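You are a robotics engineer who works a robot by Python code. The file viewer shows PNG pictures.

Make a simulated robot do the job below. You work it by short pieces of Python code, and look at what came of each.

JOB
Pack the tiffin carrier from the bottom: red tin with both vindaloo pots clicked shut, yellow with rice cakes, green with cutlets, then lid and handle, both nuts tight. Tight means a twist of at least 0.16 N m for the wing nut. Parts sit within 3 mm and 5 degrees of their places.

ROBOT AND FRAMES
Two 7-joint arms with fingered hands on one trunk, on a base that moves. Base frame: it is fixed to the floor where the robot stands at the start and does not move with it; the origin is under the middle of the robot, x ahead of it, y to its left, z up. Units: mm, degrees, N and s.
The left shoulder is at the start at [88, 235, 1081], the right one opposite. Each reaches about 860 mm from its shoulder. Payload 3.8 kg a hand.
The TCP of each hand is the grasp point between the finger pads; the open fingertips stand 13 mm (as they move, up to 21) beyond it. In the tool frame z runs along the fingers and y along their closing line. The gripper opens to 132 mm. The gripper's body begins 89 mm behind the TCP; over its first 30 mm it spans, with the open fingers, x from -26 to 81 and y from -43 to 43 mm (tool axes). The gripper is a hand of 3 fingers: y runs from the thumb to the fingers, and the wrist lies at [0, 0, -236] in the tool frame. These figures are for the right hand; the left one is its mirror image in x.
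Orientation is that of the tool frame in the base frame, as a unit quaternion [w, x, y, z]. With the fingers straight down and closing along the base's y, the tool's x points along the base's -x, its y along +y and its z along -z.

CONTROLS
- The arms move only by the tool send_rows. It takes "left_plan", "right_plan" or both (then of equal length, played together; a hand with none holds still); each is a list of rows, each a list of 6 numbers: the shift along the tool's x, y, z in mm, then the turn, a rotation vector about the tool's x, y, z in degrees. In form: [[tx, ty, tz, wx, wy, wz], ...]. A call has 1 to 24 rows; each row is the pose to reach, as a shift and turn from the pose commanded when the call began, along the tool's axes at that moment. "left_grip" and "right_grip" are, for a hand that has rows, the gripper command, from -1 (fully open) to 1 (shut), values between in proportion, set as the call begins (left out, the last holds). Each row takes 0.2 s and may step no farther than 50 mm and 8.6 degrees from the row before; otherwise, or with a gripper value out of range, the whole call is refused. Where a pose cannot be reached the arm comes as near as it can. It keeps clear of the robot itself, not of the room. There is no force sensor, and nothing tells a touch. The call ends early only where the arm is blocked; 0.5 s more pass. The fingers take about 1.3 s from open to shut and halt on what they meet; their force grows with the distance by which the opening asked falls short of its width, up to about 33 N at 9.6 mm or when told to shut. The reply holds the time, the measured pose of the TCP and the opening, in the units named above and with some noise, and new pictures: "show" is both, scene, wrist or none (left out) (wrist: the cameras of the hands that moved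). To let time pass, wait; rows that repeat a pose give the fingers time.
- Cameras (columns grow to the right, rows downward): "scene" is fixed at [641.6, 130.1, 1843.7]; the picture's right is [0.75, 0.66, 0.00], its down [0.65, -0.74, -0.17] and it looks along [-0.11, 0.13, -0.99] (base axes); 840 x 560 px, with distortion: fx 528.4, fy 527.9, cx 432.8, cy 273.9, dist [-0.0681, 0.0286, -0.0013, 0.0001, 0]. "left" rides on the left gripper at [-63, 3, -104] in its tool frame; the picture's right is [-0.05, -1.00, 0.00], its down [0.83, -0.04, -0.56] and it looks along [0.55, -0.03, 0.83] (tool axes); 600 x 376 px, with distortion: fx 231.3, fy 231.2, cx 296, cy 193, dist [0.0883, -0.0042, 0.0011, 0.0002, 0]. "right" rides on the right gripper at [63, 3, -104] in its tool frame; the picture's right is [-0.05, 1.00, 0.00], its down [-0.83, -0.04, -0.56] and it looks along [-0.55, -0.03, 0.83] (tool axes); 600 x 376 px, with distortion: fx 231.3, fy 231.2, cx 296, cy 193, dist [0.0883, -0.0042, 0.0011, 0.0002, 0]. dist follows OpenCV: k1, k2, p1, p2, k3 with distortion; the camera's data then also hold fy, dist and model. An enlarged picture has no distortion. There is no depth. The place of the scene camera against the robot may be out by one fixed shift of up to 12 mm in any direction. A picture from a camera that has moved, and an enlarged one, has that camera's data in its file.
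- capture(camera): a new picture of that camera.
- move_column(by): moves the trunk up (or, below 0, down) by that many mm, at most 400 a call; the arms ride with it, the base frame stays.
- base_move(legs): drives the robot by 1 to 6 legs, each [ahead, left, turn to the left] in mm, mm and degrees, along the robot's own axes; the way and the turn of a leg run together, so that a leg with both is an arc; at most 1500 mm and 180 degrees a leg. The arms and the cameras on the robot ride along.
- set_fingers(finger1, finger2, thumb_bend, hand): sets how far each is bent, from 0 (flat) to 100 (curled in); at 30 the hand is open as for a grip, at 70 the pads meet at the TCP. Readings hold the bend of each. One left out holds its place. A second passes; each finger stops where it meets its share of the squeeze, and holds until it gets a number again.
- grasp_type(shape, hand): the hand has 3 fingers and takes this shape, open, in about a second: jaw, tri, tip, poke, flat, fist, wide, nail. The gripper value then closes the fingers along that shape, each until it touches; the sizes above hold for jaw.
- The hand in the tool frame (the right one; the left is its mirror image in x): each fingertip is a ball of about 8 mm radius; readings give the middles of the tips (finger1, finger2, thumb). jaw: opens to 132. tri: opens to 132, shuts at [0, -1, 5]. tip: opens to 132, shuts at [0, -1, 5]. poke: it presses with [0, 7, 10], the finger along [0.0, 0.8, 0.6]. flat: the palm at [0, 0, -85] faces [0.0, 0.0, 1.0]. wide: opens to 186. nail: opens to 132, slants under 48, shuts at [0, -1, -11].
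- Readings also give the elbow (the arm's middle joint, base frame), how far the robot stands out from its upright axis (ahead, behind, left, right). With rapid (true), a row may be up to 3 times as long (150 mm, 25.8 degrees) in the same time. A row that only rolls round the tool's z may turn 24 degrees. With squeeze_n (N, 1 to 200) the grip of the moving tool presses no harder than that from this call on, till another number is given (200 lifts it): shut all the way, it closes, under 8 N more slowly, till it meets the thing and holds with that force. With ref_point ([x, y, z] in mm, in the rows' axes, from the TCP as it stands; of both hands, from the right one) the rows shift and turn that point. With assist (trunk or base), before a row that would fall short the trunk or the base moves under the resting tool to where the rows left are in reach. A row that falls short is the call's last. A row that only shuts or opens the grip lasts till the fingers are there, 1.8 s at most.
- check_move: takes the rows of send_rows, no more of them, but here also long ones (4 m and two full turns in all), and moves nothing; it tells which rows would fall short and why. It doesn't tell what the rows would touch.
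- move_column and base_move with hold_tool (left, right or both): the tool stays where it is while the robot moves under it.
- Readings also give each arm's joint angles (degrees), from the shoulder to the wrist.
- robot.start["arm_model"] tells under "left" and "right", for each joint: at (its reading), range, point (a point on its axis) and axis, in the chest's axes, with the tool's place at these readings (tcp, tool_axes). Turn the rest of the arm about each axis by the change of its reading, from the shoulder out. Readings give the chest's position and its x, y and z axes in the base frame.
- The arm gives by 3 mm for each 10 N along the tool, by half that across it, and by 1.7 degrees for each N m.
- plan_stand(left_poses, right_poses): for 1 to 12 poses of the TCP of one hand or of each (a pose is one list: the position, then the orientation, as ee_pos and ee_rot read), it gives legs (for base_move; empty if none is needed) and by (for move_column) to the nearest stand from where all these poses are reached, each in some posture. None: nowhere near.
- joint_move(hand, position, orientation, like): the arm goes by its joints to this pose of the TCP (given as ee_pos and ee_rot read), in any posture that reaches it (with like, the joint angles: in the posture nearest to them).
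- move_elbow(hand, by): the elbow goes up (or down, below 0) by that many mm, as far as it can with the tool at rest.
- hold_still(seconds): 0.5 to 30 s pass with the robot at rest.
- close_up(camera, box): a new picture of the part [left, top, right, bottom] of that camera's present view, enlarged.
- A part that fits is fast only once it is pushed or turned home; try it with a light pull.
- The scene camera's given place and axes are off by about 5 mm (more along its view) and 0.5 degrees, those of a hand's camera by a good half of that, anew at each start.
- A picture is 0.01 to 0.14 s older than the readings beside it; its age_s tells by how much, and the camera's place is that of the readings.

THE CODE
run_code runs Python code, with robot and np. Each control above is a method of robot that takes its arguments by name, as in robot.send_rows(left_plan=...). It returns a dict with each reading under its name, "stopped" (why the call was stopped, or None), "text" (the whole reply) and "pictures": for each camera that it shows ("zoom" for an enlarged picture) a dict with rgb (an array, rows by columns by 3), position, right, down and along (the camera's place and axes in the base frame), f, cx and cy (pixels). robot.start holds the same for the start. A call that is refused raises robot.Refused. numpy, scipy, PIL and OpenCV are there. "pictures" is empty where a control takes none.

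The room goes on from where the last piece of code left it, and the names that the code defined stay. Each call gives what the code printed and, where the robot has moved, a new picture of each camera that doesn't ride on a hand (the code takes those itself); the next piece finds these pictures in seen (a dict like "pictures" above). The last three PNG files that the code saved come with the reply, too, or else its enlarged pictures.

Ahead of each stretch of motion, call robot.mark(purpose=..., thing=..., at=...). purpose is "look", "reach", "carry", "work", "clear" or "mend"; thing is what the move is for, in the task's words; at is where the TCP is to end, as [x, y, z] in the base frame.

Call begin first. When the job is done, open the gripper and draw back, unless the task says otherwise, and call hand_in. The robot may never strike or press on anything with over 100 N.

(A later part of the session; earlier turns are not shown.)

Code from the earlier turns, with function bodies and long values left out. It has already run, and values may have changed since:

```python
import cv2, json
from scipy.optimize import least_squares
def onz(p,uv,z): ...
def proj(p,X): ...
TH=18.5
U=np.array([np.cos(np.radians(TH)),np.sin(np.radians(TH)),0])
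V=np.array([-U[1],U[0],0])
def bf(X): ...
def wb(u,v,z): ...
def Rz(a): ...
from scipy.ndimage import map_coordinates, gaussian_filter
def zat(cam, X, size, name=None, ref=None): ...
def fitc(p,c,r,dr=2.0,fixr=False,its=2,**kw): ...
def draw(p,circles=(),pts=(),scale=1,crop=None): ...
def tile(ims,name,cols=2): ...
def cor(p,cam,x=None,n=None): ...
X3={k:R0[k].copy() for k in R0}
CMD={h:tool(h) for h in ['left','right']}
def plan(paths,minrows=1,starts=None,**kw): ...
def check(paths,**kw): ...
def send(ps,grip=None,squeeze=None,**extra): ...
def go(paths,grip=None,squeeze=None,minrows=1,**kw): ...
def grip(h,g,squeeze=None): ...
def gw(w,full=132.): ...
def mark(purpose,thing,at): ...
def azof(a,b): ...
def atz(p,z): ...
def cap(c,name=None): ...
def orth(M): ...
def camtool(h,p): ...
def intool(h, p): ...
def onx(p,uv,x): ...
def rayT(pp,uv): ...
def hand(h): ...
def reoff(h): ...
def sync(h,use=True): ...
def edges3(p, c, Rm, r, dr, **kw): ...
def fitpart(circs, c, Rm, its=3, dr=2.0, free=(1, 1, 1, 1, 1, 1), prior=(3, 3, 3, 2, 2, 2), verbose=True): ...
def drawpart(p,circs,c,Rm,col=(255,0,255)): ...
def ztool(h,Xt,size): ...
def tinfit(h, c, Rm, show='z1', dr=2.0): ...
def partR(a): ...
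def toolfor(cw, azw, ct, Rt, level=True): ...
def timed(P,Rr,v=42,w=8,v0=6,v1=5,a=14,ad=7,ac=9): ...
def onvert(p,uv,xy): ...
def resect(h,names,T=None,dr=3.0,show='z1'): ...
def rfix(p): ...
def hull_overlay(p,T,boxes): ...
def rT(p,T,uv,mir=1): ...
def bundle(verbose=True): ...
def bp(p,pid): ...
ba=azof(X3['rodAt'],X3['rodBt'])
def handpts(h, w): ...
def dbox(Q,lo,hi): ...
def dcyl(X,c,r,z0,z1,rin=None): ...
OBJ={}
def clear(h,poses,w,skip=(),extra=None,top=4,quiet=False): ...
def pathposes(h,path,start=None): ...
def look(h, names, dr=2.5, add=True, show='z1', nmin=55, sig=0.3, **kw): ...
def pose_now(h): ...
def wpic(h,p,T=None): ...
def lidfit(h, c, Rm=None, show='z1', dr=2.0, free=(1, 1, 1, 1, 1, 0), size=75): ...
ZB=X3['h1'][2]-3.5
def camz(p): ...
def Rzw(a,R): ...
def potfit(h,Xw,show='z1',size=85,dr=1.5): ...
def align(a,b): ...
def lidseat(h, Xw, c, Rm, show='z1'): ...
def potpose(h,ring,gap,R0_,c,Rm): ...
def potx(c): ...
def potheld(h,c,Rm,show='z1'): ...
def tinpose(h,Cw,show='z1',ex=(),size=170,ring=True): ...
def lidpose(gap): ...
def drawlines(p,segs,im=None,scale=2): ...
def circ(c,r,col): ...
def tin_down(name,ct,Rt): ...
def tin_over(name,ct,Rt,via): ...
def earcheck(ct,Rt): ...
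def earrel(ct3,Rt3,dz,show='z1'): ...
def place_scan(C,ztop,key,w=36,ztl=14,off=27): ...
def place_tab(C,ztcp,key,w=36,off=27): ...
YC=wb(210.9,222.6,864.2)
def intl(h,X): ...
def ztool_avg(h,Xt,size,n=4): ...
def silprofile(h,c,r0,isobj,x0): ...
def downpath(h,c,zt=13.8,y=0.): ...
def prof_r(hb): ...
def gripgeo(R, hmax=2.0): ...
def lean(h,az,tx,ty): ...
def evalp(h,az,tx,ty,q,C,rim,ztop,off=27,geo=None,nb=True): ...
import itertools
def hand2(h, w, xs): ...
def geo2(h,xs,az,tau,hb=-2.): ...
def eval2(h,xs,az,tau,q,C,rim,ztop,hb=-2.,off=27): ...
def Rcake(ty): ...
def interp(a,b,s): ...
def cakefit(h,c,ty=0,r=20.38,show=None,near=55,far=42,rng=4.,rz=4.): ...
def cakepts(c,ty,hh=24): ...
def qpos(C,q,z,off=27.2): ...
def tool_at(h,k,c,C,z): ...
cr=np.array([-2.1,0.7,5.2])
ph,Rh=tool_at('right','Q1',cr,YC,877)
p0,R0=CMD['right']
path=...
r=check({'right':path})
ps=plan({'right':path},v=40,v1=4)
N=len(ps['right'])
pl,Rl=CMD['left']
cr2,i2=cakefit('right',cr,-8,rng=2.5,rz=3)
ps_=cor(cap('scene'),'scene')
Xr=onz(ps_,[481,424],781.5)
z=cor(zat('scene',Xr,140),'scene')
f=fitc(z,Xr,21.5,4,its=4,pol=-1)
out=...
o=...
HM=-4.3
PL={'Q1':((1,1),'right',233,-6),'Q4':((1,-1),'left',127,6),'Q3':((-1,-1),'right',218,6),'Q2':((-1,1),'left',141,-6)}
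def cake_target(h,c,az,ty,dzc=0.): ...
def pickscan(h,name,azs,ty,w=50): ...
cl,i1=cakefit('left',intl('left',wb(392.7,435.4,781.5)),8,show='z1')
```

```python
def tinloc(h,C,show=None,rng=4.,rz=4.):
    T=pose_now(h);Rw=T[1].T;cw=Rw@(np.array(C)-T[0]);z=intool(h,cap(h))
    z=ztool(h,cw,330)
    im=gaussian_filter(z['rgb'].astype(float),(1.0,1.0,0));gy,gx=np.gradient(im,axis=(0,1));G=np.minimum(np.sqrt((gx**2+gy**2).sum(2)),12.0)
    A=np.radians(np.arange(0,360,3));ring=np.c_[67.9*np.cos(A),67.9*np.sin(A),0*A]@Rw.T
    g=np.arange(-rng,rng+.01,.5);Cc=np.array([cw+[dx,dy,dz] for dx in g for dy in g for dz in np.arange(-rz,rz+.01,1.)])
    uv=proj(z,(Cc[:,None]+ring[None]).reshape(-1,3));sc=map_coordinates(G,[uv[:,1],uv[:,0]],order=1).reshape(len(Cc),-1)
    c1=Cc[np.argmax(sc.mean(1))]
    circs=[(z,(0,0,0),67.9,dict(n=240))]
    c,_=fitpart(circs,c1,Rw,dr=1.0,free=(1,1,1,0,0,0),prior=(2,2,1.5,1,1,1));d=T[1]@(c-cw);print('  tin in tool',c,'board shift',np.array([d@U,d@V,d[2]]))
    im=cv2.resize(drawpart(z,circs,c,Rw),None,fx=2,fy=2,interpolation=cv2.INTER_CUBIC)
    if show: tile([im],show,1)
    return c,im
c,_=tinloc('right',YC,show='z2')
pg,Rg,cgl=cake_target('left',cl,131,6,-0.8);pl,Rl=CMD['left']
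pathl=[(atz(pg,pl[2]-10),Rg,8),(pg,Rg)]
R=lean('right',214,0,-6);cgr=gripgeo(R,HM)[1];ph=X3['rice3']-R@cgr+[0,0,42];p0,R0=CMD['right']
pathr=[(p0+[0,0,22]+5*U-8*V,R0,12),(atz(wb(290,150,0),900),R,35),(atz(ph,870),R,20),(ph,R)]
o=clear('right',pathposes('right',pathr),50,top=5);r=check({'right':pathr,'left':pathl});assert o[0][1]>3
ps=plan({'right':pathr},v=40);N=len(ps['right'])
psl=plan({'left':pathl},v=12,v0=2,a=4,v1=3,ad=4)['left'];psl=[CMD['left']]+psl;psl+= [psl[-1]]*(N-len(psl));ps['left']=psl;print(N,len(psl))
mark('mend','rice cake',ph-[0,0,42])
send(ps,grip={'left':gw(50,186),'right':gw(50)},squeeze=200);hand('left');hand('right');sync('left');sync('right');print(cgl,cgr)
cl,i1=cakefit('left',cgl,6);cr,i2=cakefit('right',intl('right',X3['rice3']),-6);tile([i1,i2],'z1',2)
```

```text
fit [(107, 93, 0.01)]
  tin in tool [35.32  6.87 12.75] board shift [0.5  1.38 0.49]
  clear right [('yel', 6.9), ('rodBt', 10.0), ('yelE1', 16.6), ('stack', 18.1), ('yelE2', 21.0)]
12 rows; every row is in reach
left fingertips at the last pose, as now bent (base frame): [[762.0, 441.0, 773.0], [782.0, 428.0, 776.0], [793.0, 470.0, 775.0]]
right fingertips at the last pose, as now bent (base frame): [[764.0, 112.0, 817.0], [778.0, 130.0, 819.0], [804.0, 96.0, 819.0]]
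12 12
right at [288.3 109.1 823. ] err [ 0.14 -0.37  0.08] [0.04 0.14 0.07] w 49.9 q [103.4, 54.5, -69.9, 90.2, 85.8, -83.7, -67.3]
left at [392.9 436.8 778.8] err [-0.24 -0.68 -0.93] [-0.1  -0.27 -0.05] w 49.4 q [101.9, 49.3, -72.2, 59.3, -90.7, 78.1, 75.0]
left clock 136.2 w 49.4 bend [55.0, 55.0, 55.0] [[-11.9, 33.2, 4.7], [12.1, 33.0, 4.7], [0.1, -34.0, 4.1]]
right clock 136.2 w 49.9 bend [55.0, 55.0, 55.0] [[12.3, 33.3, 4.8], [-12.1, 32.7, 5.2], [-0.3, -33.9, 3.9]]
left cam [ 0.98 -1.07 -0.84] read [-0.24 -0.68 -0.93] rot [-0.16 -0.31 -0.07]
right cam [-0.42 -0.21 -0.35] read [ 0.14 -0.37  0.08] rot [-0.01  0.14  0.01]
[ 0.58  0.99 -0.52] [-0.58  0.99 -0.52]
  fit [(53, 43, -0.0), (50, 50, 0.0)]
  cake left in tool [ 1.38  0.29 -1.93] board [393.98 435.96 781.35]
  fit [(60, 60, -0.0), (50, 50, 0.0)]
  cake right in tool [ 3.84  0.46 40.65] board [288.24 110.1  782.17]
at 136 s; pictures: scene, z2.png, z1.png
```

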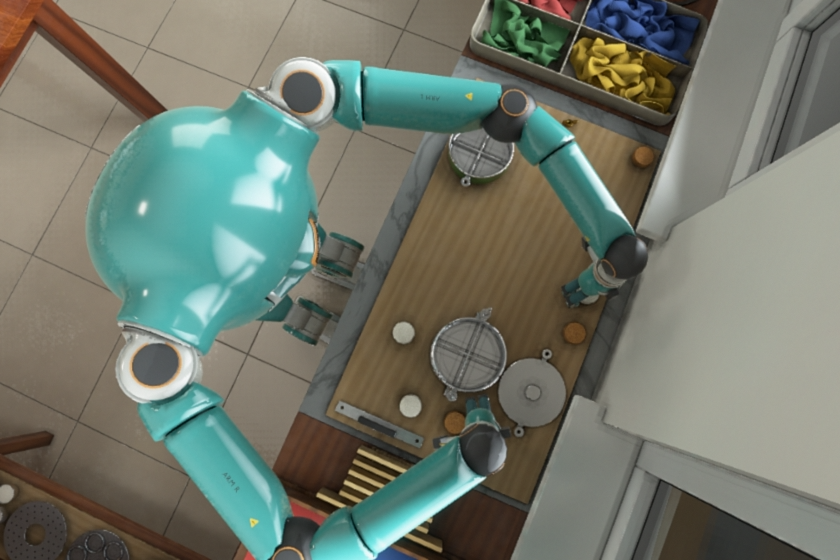

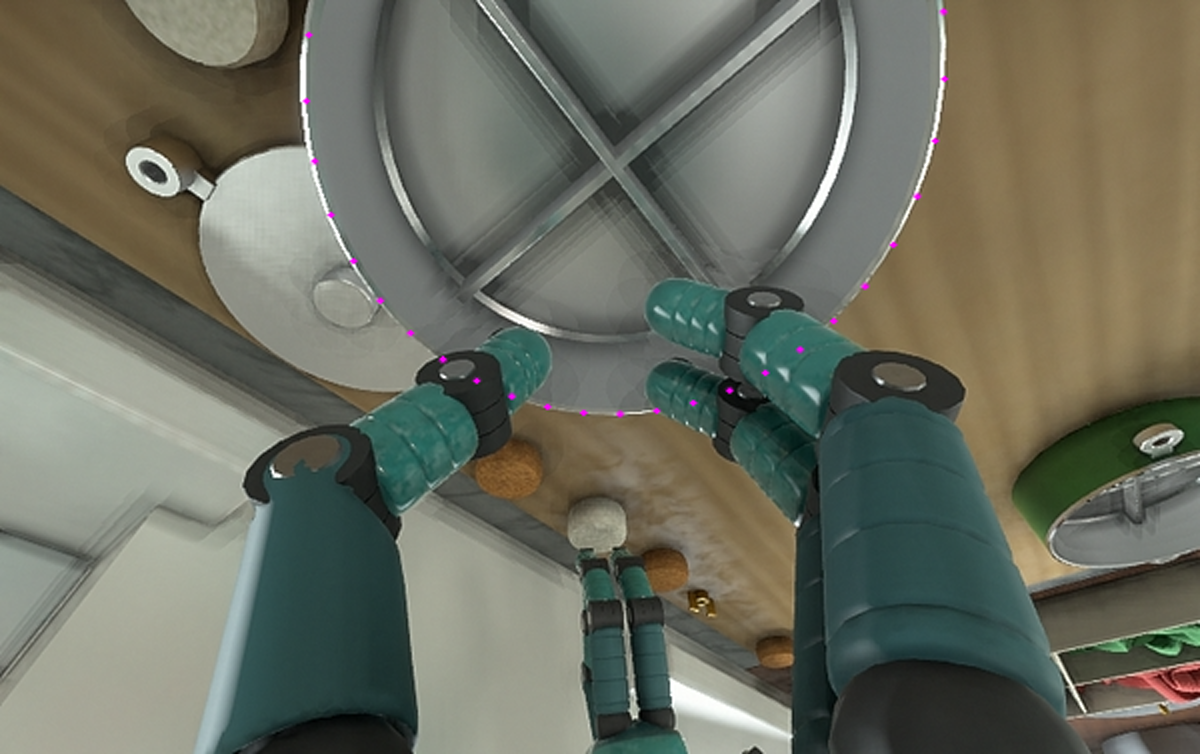

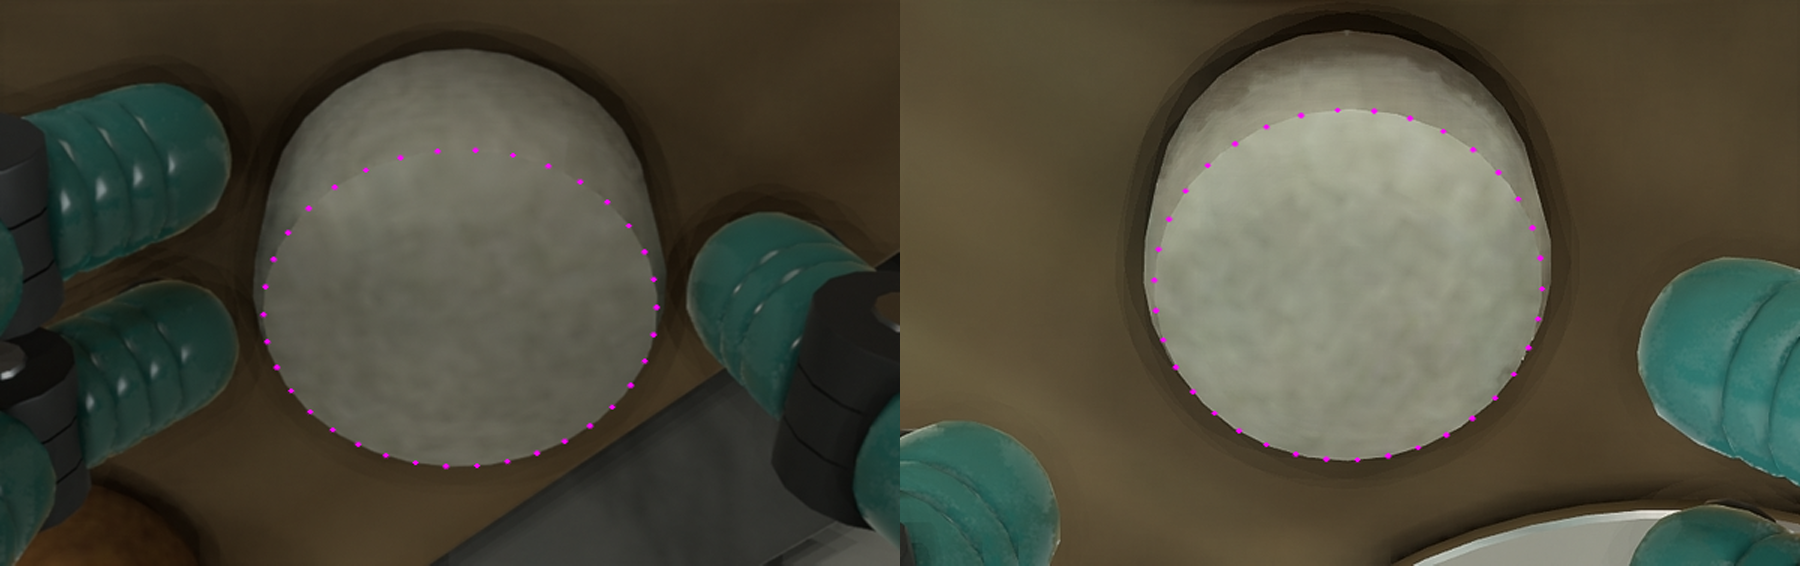

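```python
import glob
def silprofile(h,c,ty,x0,r0=20.38,ch=lambda v:v[:,2],sgn=1):
    Rm=Rcake(ty);z=ztool_avg(h,np.array(c)+[0,0,8],62,3);im=gaussian_filter(z['rgb'].astype(float),(0.7,0.7,0))
    uc=proj(z,np.array(c)+Rm@[0,0,-8])[0];A=np.radians(np.arange(0,360,1.5));pts=[]
    for a in A:
        rr=np.arange(90,175,0.25);uv=uc+np.outer(rr,[np.cos(a),np.sin(a)])
        v=np.stack([map_coordinates(im[...,k],[uv[:,1],uv[:,0]],order=1,mode='nearest') for k in range(3)],-1)
        s=ch(v);d=np.gradient(s);k=np.argmin(d);out=v[min(k+14,len(v)-1)]
        if out[1]>out[0]+3 or k<3 or k>len(v)-4: continue
        pts.append(uv[k])
    pts=np.array(pts);B=np.radians(np.arange(0,360,3));N=np.c_[np.cos(B),np.sin(B)];Cc=np.radians(np.arange(0,360,2))
    def res(x):
        P=np.vstack([proj(z,np.array(c)+np.c_[r*np.cos(Cc),r*np.sin(Cc),np.full(len(Cc),-d)]@Rm.T) for r,d in [(r0,0)]+list(x.reshape(-1,2))])
        return ((pts@N.T)-(P@N.T).max(0)).max(1)
    s=least_squares(res,np.array(x0,float),loss='cauchy',f_scale=0.5);e=res(s.x)
    print(h,s.x.reshape(-1,2).round(2).tolist(),'rms px',np.sqrt(np.mean(e[abs(e)<2]**2)).round(2),len(e),(abs(e)<1).sum());return z,pts
for h,c,ty in (('left',cl,6),('right',cr,-6)):
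    z,pts=silprofile(h,c,ty,[22,4,22,17,20.5,24])
f0=sorted(glob.glob('/workdir/runs/start0/**/696_zoom.png',recursive=True));print(f0)
old=cv2.imread(f0[0]).astype(float).sum(2)
rr,aa=np.meshgrid(np.linspace(0.1,0.7,30),np.radians(np.arange(0,360,2)),indexing='ij')
def hp(a): return gaussian_filter(a,2)-gaussian_filter(a,10)
P0=map_coordinates(hp(old),[194+126*rr*np.sin(aa)*1.0+3*(1-rr**2),301+129*rr*np.cos(aa)],order=1)
uv=proj(z,(cr+np.stack([20.38*rr*np.cos(aa),-20.38*rr*np.sin(aa),0*rr],-1).reshape(-1,3)@Rcake(-6).T));P1=map_coordinates(hp(z['rgb'].astype(float).sum(2)),[uv[:,1],uv[:,0]],order=1).reshape(rr.shape)
for nm,Q in (('same',P1),('mirror',P1[:,::-1])):
    cc=[np.corrcoef((P0*rr).ravel(),(np.roll(Q,k,1)*rr).ravel())[0,1] for k in range(180)];print(nm,max(cc),np.argmax(cc)*2)
print(proj(z,cr+Rcake(-6)@[10,0,0]),proj(z,cr+Rcake(-6)@[0,-10,0]),proj(z,cr))
```

```text
left [[21.96, 4.3], [21.86, 18.55], [20.17, 21.77]] rms px 0.37 239 223
right [[21.79, 3.92], [21.83, 17.93], [18.22, 28.78]] rms px 0.33 240 233
['/workdir/runs/start0/pics/696_zoom.png']
same 0.17954858592484968 8
mirror 0.3069608355457155 284
[[297.16 145.87]] [[364.31 201.93]] [[300.55 205.53]]
at 136 s; pictures: 813_zoom.png, 815_zoom.png, 817_zoom.png
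```

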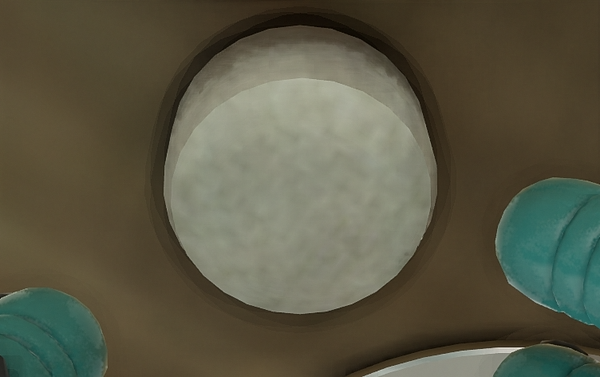

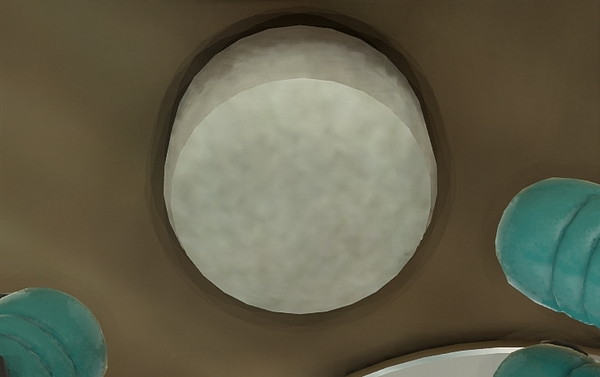

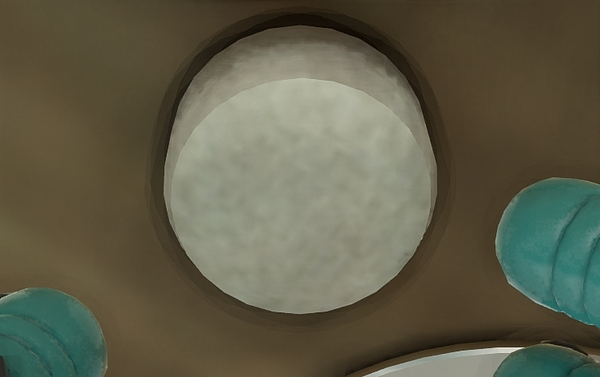

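```python
from PIL import Image
import json
def loadpic(f):
    I=Image.open(f);return I,I.info
I,info=loadpic(f0[0]);print(info)
print(sorted(glob.glob('/workdir/runs/start0/pics/69*')))
```

```text
{}
['/workdir/runs/start0/pics/690_zoom.json', '/workdir/runs/start0/pics/690_zoom.png', '/workdir/runs/start0/pics/691_right.json', '/workdir/runs/start0/pics/691_right.png', '/workdir/runs/start0/pics/692_zoom.json', '/workdir/runs/start0/pics/692_zoom.png', '/workdir/runs/start0/pics/693_right.json', '/workdir/runs/start0/pics/693_right.png', '/workdir/runs/start0/pics/694_zoom.json', '/workdir/runs/start0/pics/694_zoom.png', '/workdir/runs/start0/pics/695_right.json', '/workdir/runs/start0/pics/695_right.png', '/workdir/runs/start0/pics/696_zoom.json', '/workdir/runs/start0/pics/696_zoom.png', '/workdir/runs/start0/pics/697_left.json', '/workdir/runs/start0/pics/697_left.png', '/workdir/runs/start0/pics/698_zoom.json', '/workdir/runs/start0/pics/698_zoom.png', '/workdir/runs/start0/pics/699_left.json', '/workdir/runs/start0/pics/699_left.png']
at 136 s; pictures: none, as the robot has not moved
```

```python
J=json.load(open('/workdir/runs/start0/pics/696_zoom.json'));print(J)
po=dict(J if 'position' in J else list(J.values())[0]);po['rgb']=np.mean([cv2.imread(f'/workdir/runs/start0/pics/{k}_zoom.png')[...,::-1] for k in (692,694,696)],0).astype(np.uint8)
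for k in ('position','right','down','along'): po[k]=np.array(po[k],float)
Xo=onz(po,[301,196],781.5);a=TH+200
circs=[(po,(0,0,0),20.38,dict(n=60,a0=a-62,a1=a+62,sig=1.5)),(po,(0,0,0),20.38,dict(n=50,a0=a+180-45,a1=a+180+45,pol=-1))]
Xo,_=fitpart(circs,Xo,np.eye(3),dr=1.5,free=(1,1,1,0,0,0),prior=(4,4,6,1,1,1));print(bf(Xo))
g=np.arange(-20,20.01,.2);gx,gy=np.meshgrid(g,g);M=np.c_[gx.ravel(),gy.ravel(),0*gx.ravel()]
def rect(p,c,Rm):
    uv=proj(p,c+M@Rm.T);return map_coordinates(p['rgb'].astype(float).sum(2),[uv[:,1],uv[:,0]],order=1).reshape(gx.shape)
T=pose_now('right');A0=rect(po,Xo,np.eye(3));A1=rect(z,cr,T[1].T)
msk=np.hypot(gx,gy)<15
def bp(a): m=(np.hypot(gx,gy)<17)*1.;f=lambda s:gaussian_filter(a*m,s)/np.maximum(gaussian_filter(m,s),1e-3);return f(2.5)-f(12)
B0,B1=bp(A0),bp(A1)
for nm,Q in (('same',B1),('mirror',B1[:,::-1].copy())):
    cc=[np.corrcoef(B0[msk],cv2.warpAffine(Q,cv2.getRotationMatrix2D((100,100),k,1),(201,201))[msk])[0,1] for k in range(360)];print(nm,round(max(cc),2),np.argmax(cc))
tile([cv2.resize(np.dstack([np.clip(128+B*msk*12,0,255).astype(np.uint8)]*3),None,fx=3,fy=3) for B in (B0,B1)],'z1',2)
```

```text
{'position': [779.4, 40.1, 957.1], 'right': [-0.5818, 0.8133, 0.0032], 'down': [0.6769, 0.482, 0.5564], 'along': [0.451, 0.3259, -0.8309], 'f': 1135.8, 'cx': 292.6, 'cy': 488.8, 'age_s': 0.038}
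  fit [(60, 60, -0.0), (43, 42, -0.01)]
[318.99  67.28 783.42]
same 0.22 253
mirror 0.28 100
at 136 s; pictures: z1.png
```

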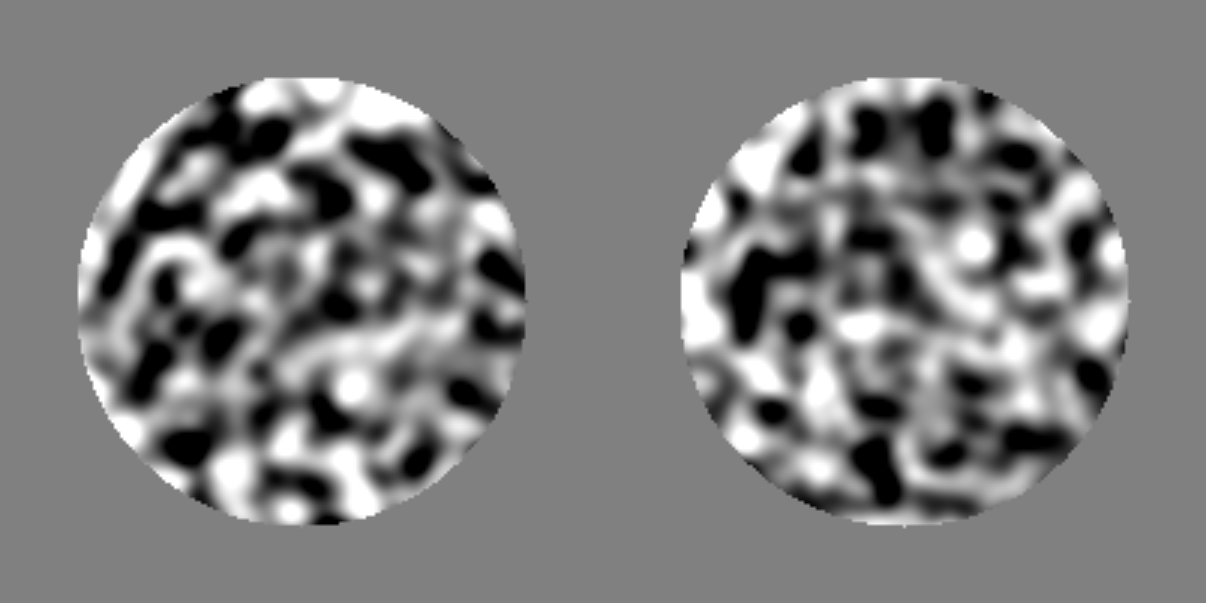

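```python
zl=ztool_avg('left',cl+[0,0,6],62,3);B2=bp(rect(zl,cl,pose_now('left')[1].T))
def match(Ba,Bb,name):
    for nm,Q in (('same',Bb),('mirror',Bb[:,::-1].copy())):
        best=(0,)
        for k in range(0,360,2):
            W=cv2.warpAffine(Q,cv2.getRotationMatrix2D((100,100),k,1),(201,201)).astype(np.float32)
            Rs=cv2.matchTemplate(Ba.astype(np.float32),W[55:146,55:146],cv2.TM_CCOEFF_NORMED)[30:81,30:81]
            if Rs.max()>best[0]: best=(round(float(Rs.max()),2),k,(np.array(np.unravel_index(Rs.argmax(),Rs.shape))-25)*.2)
        print(name,nm,best)
match(B0,B1,'old-new');match(B0,B2,'old-rice4');match(B1,B2,'new-rice4')
tile([cv2.resize(np.dstack([np.clip(128+B*msk*8,0,255).astype(np.uint8)]*3),None,fx=3,fy=3) for B in (B0,B1,B2)],'z1',3)
```

```text
old-new same (0.79, 248, array([0.2, 1.6]))
old-new mirror (0.35, 96, array([-4. , -3.6]))
old-rice4 same (0.7, 16, array([ 1.4, -0.6]))
old-rice4 mirror (0.42, 176, array([ 1.2, -1.6]))
new-rice4 same (0.71, 128, array([1.6, 2. ]))
new-rice4 mirror (0.44, 76, array([ 4.2, -0.8]))
at 136 s; pictures: z1.png
```

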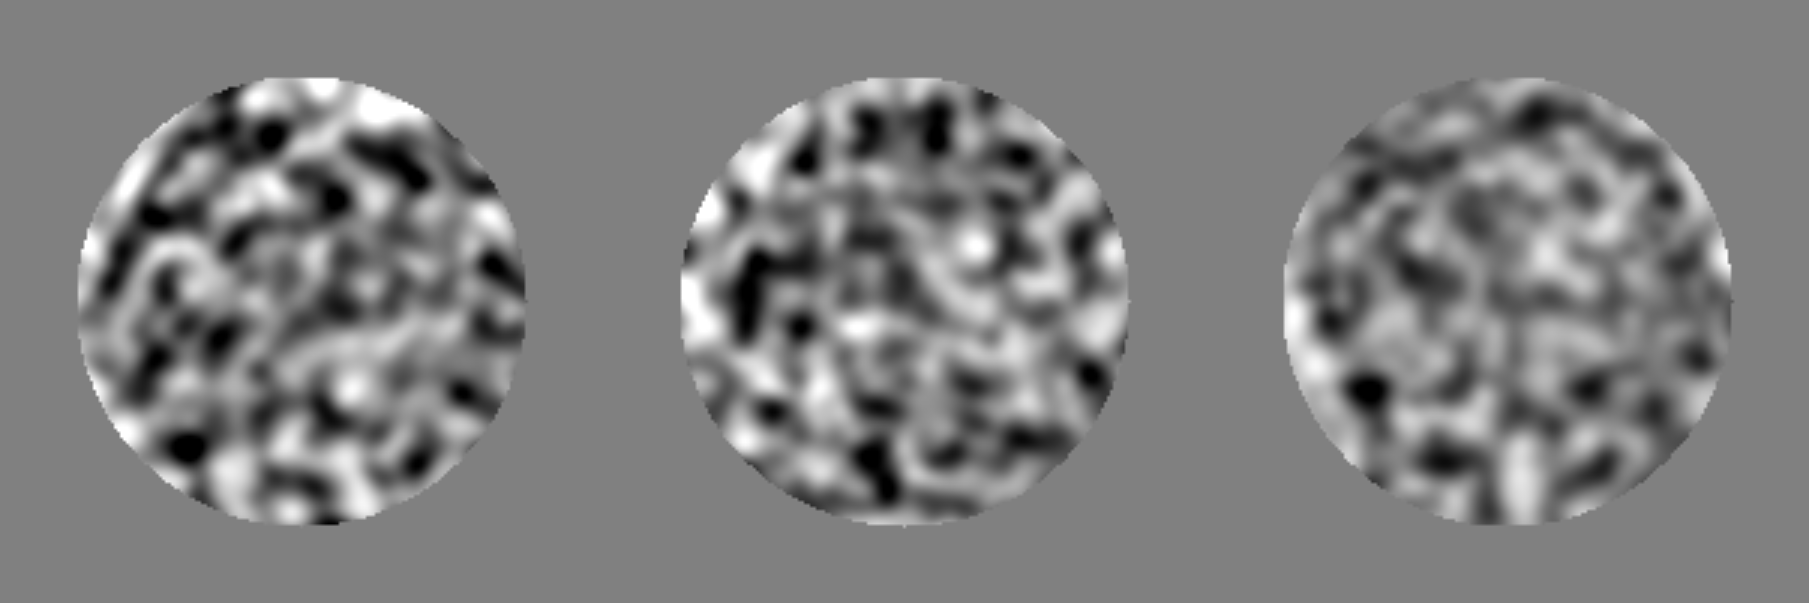

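```python
z1=zat('right',X3['rice4']-[0,0,12],60);z2=zat('right',X3['cut2']-[0,0,10],60);z3=zat('left',X3['cut2']-[0,0,10],60)
tile([cv2.resize((255*(q['rgb']/255.)**0.7).astype(np.uint8),None,fx=1.5,fy=1.5,interpolation=cv2.INTER_CUBIC) for q in (z1,z2,z3)],'z1',2);cap('left','z2');cap('right','z3');
```

```text
at 136 s; pictures: z1.png, z2.png, z3.png
```

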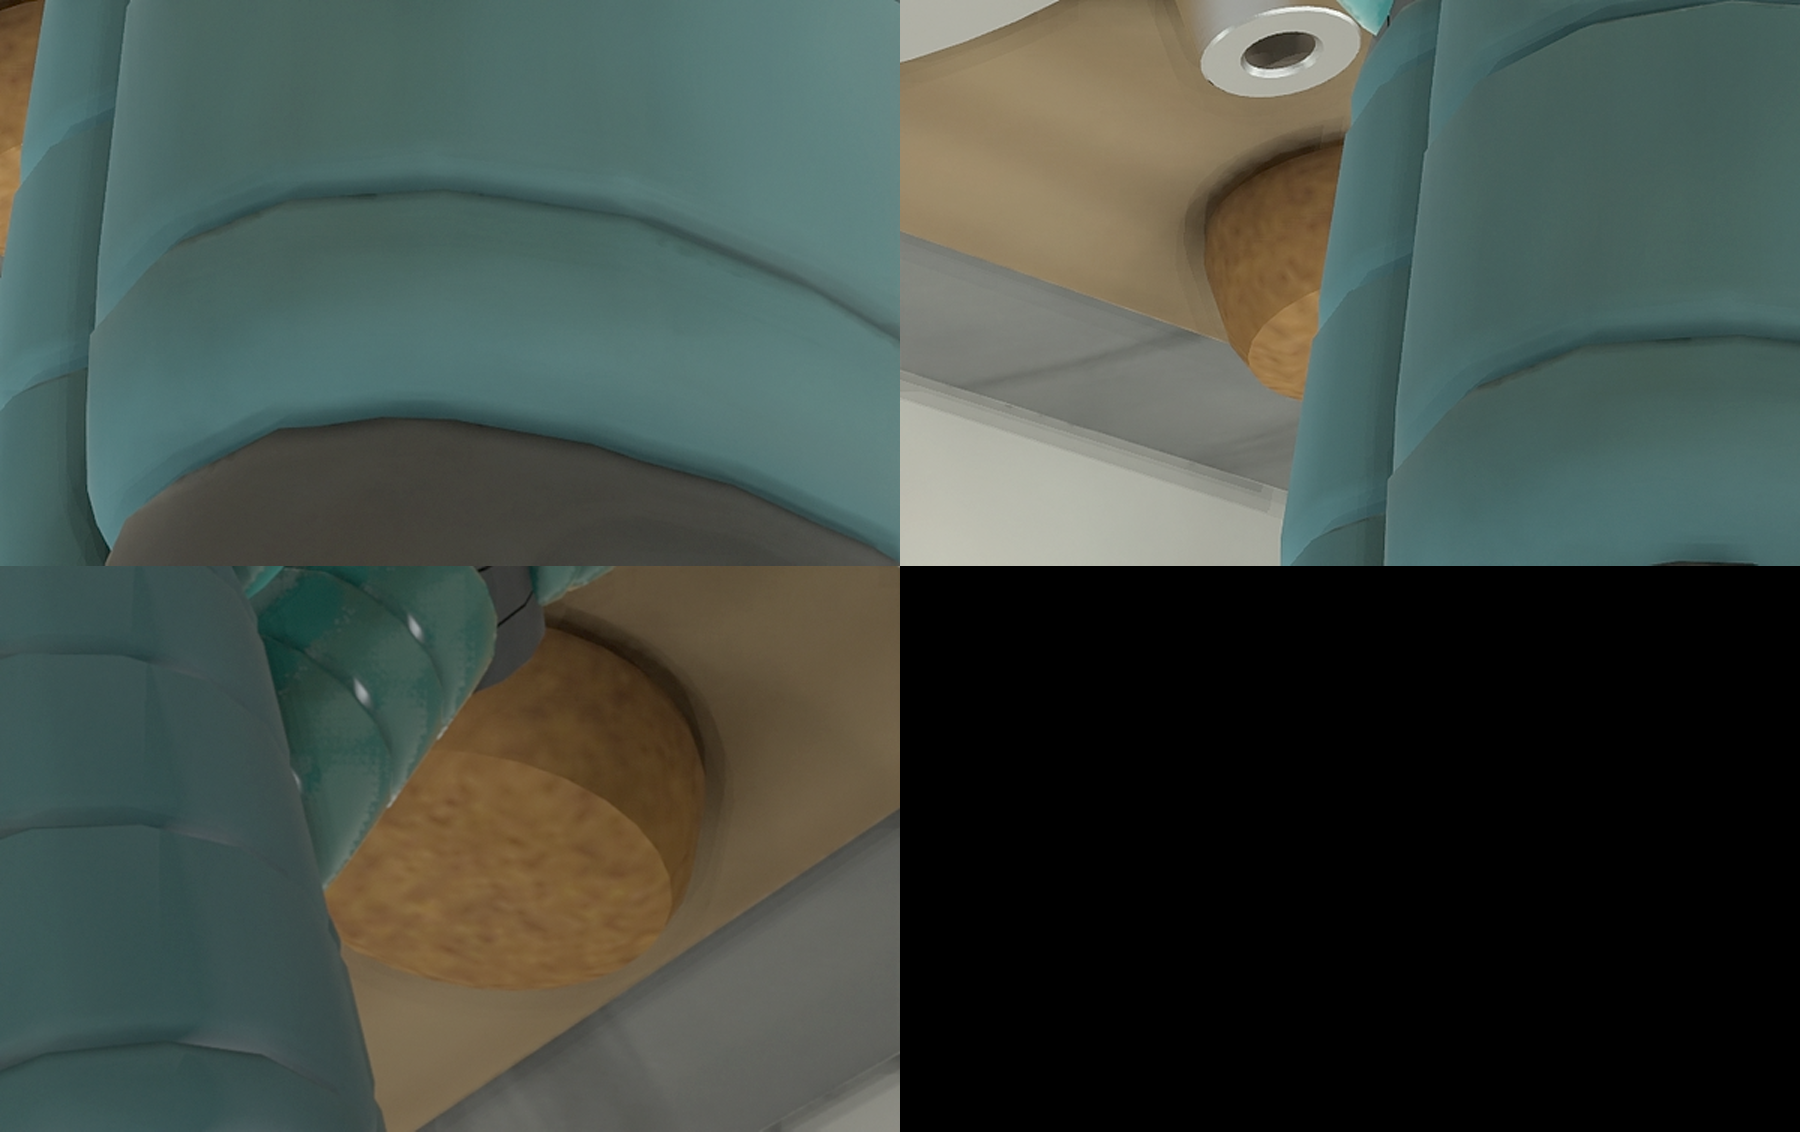

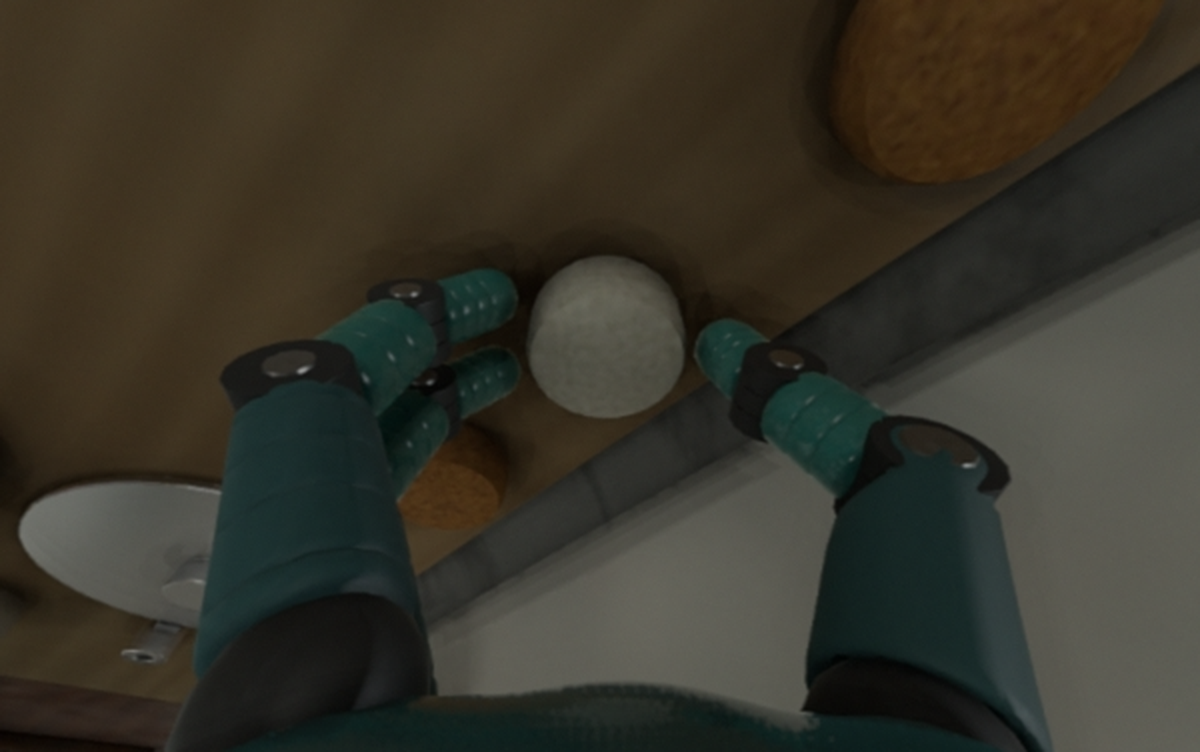

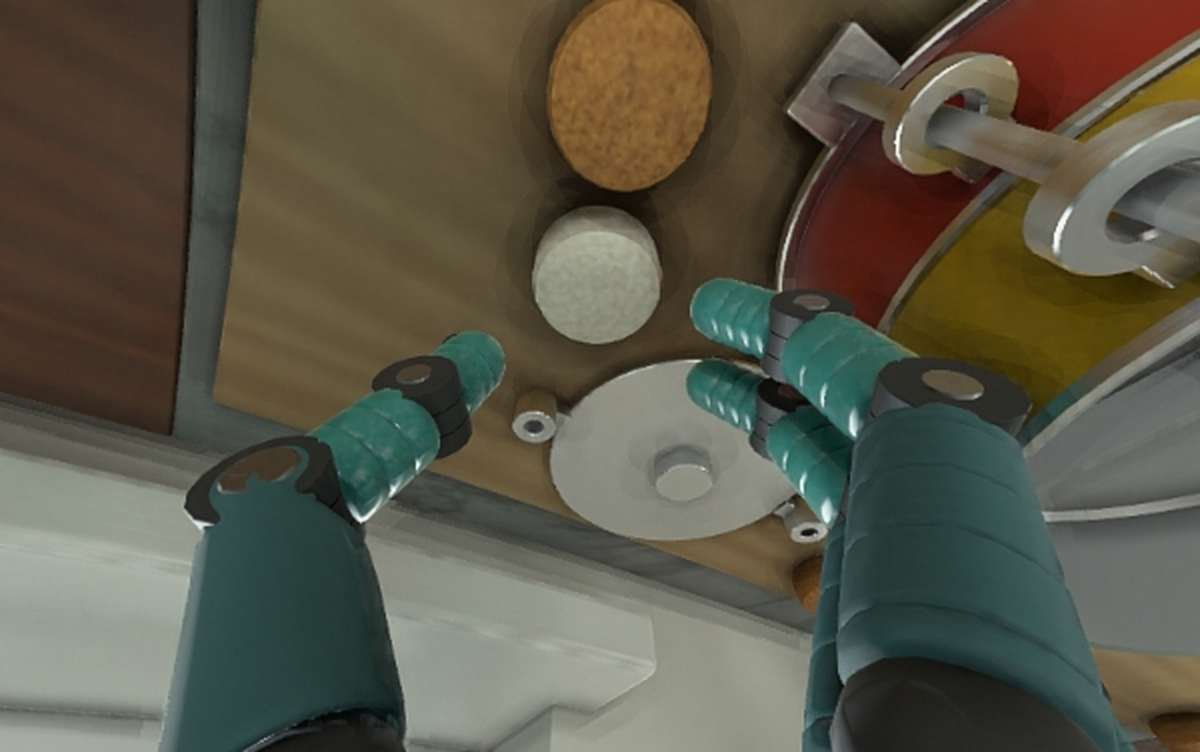

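```python
import time
VIEWS={'new_h':(z,cr.copy(),pose_now('right')[1].T),'r4':(zl,cl.copy(),pose_now('left')[1].T),'old_h':(po,Xo.copy(),np.eye(3))}
pg,Rg,cgr=cake_target('right',cr,214,-6,0.3);pathr=[(atz(pg,CMD['right'][0][2]-14),Rg,8),(pg,Rg)]
clear('right',pathposes('right',pathr),50,skip=('rice3',))
ps=plan({'right':pathr},v=14,v1=3,ad=4,minrows=6);N=len(ps['right']);ps['left']=[CMD['left']]*N
mark('mend','rice cake',pg)
send(ps,grip={'left':gw(28,186)},squeeze=8);hand('left');hand('right');sync('right');sync('left',False)
cl1,i1=cakefit('left',cl,6,rng=2.5,rz=2);cr,i2=cakefit('right',cgr,-6);tile([i1,i2],'z1',2)
VIEWS['new_c']=(ztool_avg('right',cr+[0,0,8],62,6),cr.copy(),pose_now('right')[1].T)
```

```text
  clear right [('yel', 6.7), ('stack', 8.8), ('board', 10.3), ('cut1', 12.7)]
right at [289.6 110.4 780.1] err [ 0.7   1.56 -1.9 ] [0.04 0.14 0.07] w 49.9 q [99.6, 52.8, -71.2, 89.1, 82.4, -80.1, -67.5]
left at [393.  436.9 778.8] err [-0.3  -0.54 -0.72] [-0.06 -0.19 -0.03] w 37.2 q [101.9, 49.3, -72.2, 59.3, -90.7, 78.1, 75.0]
left clock 137.9 w 37.2 bend [59.0, 58.0, 59.0] [[-11.0, 27.4, 4.8], [11.6, 26.6, 4.9], [0.0, -26.0, 3.5]]
right clock 137.9 w 49.9 bend [55.0, 55.0, 55.0] [[12.3, 33.3, 4.8], [-12.1, 32.7, 5.2], [-0.3, -33.9, 3.9]]
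right cam [-0.38  1.99 -0.36] read [ 0.7   1.56 -1.9 ] rot [-0.02  0.09  0.01]
left cam [ 0.94 -0.91 -0.62] read [-0.3  -0.54 -0.72] rot [-0.12 -0.24 -0.04]
  fit [(53, 48, 0.0), (50, 50, 0.02)]
  cake left in tool [ 0.56  1.75 -2.95] board [392.31 435.39 781.97]
  fit [(60, 60, -0.0), (50, 50, -0.01)]
  cake right in tool [-0.41  0.15 -1.25] board [288.89 110.1  782.97]
at 138 s; pictures: scene, z1.png
```

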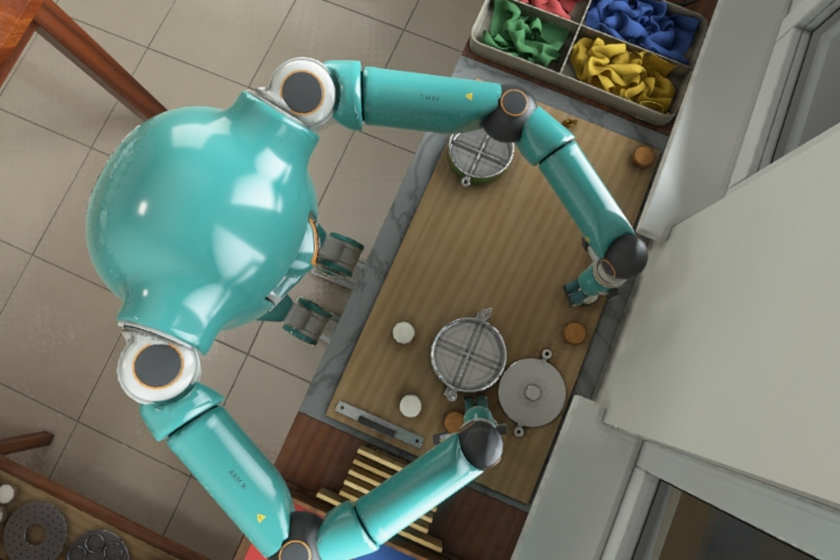

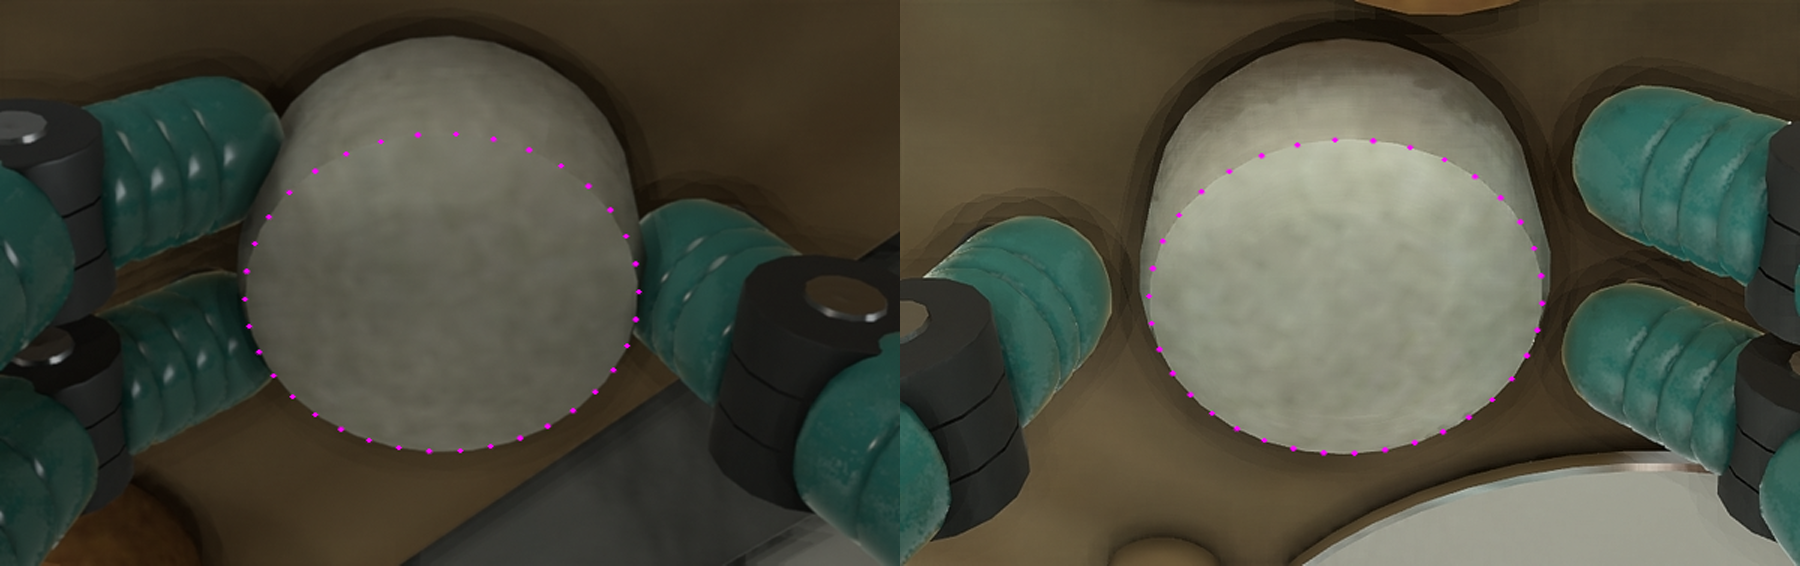

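```python
def rectd(p,c,Rm,prof,ang=0.):
    Mr=M@Rz(ang).T;X=Mr.copy();X[:,2]=prof(np.hypot(M[:,0],M[:,1]))
    uv=proj(p,c+X@Rm.T);return map_coordinates(p['rgb'].astype(float).sum(2),[uv[:,1],uv[:,0]],order=1).reshape(gx.shape)
def bp2(a): m=(np.hypot(gx,gy)<19.5)*1.;f=lambda s:gaussian_filter(a*m,s)/np.maximum(gaussian_filter(m,s),1e-3);return f(2.)-f(8)
ANG={'old_h':0,'new_h':248,'new_c':248,'r4':16}
rad=np.hypot(gx,gy)
for pair in (('old_h','new_c'),('new_c','r4'),('old_h','r4')):
    print(pair)
    for r0,r1 in ((0,6),(6,10),(10,14),(14,18)):
        m=(rad>=r0)&(rad<r1);best=(0,)
        for hh in np.arange(-3,3.1,.5):
            a=bp2(rectd(*VIEWS[pair[0]],lambda r:hh+0*r,ANG[pair[0]]))
            for da in (-3,-1.5,0,1.5,3):
                b=bp2(rectd(*VIEWS[pair[1]],lambda r:hh+0*r,ANG[pair[1]]+da));cc=np.corrcoef(a[m],b[m])[0,1]
                if cc>best[0]: best=(round(cc,2),hh,da)
        print('  ',r0,r1,best)
```

```text
('old_h', 'new_c')
   0 6 (np.float64(0.95), np.float64(2.0), 0)
   6 10 (np.float64(0.94), np.float64(2.0), 0)
   10 14 (np.float64(0.87), np.float64(2.0), 0)
   14 18 (np.float64(0.42), np.float64(1.5), 0)
('new_c', 'r4')
   0 6 (np.float64(0.7), np.float64(2.0), 0)
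   6 10 (np.float64(0.67), np.float64(2.0), 0)
   10 14 (np.float64(0.61), np.float64(2.0), 0)
   14 18 (np.float64(0.31), np.float64(1.5), 0)
('old_h', 'r4')
   0 6 (np.float64(0.7), np.float64(2.0), 0)
   6 10 (np.float64(0.7), np.float64(2.0), 0)
   10 14 (np.float64(0.7), np.float64(2.0), 0)
   14 18 (np.float64(0.37), np.float64(1.0), 0)
at 138 s; pictures: none, as the robot has not moved
```

```python
def loadz(k):
    J=json.load(open(f'/workdir/runs/start0/pics/{k}_zoom.json'));p=dict(J)
    for a in ('position','right','down','along'): p[a]=np.array(p[a],float)
    p['rgb']=cv2.imread(f'/workdir/runs/start0/pics/{k}_zoom.png')[...,::-1].copy();return p
ks=sorted(int(f.split('/')[-1].split('_')[0]) for f in glob.glob('/workdir/runs/start0/pics/*_zoom.json'));ks=[k for k in ks if k>696]
print([(k,bf(np.array(json.load(open(f'/workdir/runs/start0/pics/{k}_zoom.json'))['position'])).round(0).astype(int).tolist()) for k in ks if k<775])
```

```text
[(698, [352, 480, 946]), (700, [352, 480, 946]), (702, [260, 47, 957]), (704, [260, 47, 957]), (709, [350, 479, 900]), (711, [350, 479, 900]), (713, [259, 47, 899]), (715, [259, 47, 899]), (719, [260, 45, 902]), (721, [260, 45, 902]), (725, [261, 47, 914]), (727, [261, 47, 914]), (730, [261, 47, 914]), (732, [261, 47, 914]), (734, [350, 479, 899]), (736, [350, 479, 899]), (741, [341, 493, 883]), (743, [341, 493, 883]), (745, [244, 40, 882]), (747, [244, 40, 882]), (750, [341, 493, 883]), (752, [341, 493, 883]), (754, [244, 40, 882]), (756, [244, 40, 882]), (759, [244, 40, 883]), (761, [244, 40, 883]), (765, [241, 41, 900]), (767, [241, 41, 900]), (774, [340, 493, 911])]
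at 138 s; pictures: none, as the robot has not moved
```

```python
def oldview(kk,X0,az):
    p=loadz(kk[0]);p['rgb']=np.mean([loadz(k)['rgb'] for k in kk],0).astype(np.uint8);a=TH+az;r=20.38
    im=gaussian_filter(p['rgb'].astype(float),(1.6,1.6,0));gy_,gx_=np.gradient(im,axis=(0,1));G=np.minimum(np.sqrt((gx_**2+gy_**2).sum(2)),3.)
    A=np.radians(np.r_[np.linspace(a-80,a+80,50),np.linspace(a+138,a+222,30)]);ring=np.c_[r*np.cos(A),r*np.sin(A),0*A];ray=(X0-p['position'])/(X0[2]-p['position'][2])
    g_=np.arange(-5,5.01,.35);C=np.array([X0+[dx,dy,0]+ray*dz for dx in g_ for dy in g_ for dz in np.arange(-4,4.1,1.)])
    uv=proj(p,(C[:,None]+ring[None]).reshape(-1,3));c1=C[np.argmax(np.sqrt(map_coordinates(G,[uv[:,1],uv[:,0]],order=1)).reshape(len(C),-1).mean(1))]
    c2,_=fitpart([(p,(0,0,0),r,dict(n=60,a0=a-55,a1=a+55,sig=1.5)),(p,(0,0,0),r,dict(n=50,a0=a+138,a1=a+222))],c1,np.eye(3),dr=.9,free=(1,1,1,0,0,0),prior=(4,4,6,1,1,1));return p,c2,np.eye(3)
VIEWS['old_c']=oldview((745,747,754,756),wb(319.6,66,781.5),200);ANG['old_c']=0
ph_=np.radians(np.arange(0,360,.5));dd=np.arange(0,19,.2)
def unroll(k):
    p,c,Rm=VIEWS[k];rr=np.interp(dd,[0,4,18,22],[20.38,21.87,21.87,20.38]);a=ph_+np.radians(ANG[k])
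    X=np.stack([np.outer(rr,np.cos(a)),np.outer(rr,np.sin(a)),-dd[:,None]+0*a],-1).reshape(-1,3);Xw=c+X@Rm.T
    n=(X*[1,1,0])@Rm.T/21.8;v=np.array(p['position'])-Xw;vis=((n*v).sum(1)/np.linalg.norm(v,axis=1)>0.12).reshape(len(dd),-1)*1.
    uv=proj(p,Xw);im=np.log(map_coordinates(p['rgb'].astype(float).sum(2),[uv[:,1],uv[:,0]],order=1,mode='nearest')+1).reshape(len(dd),-1)
    f=lambda s:gaussian_filter(im*vis,s,mode=('nearest','wrap'))/np.maximum(gaussian_filter(vis,s,mode=('nearest','wrap')),1e-3)
    return (f((1.5,1.5))-f((1.5,12)))*vis,vis
UN={k:unroll(k) for k in ('old_c','r4','new_c')}
tile([cv2.resize(np.dstack([np.clip(128+UN[k][0]*3500,0,255).astype(np.uint8)]*3),None,fx=2.5,fy=2.5) for k in UN],'z1',1)
```

```text
fit [(56, 55, -0.0), (50, 50, -0.0)]
at 138 s; pictures: z1.png
```

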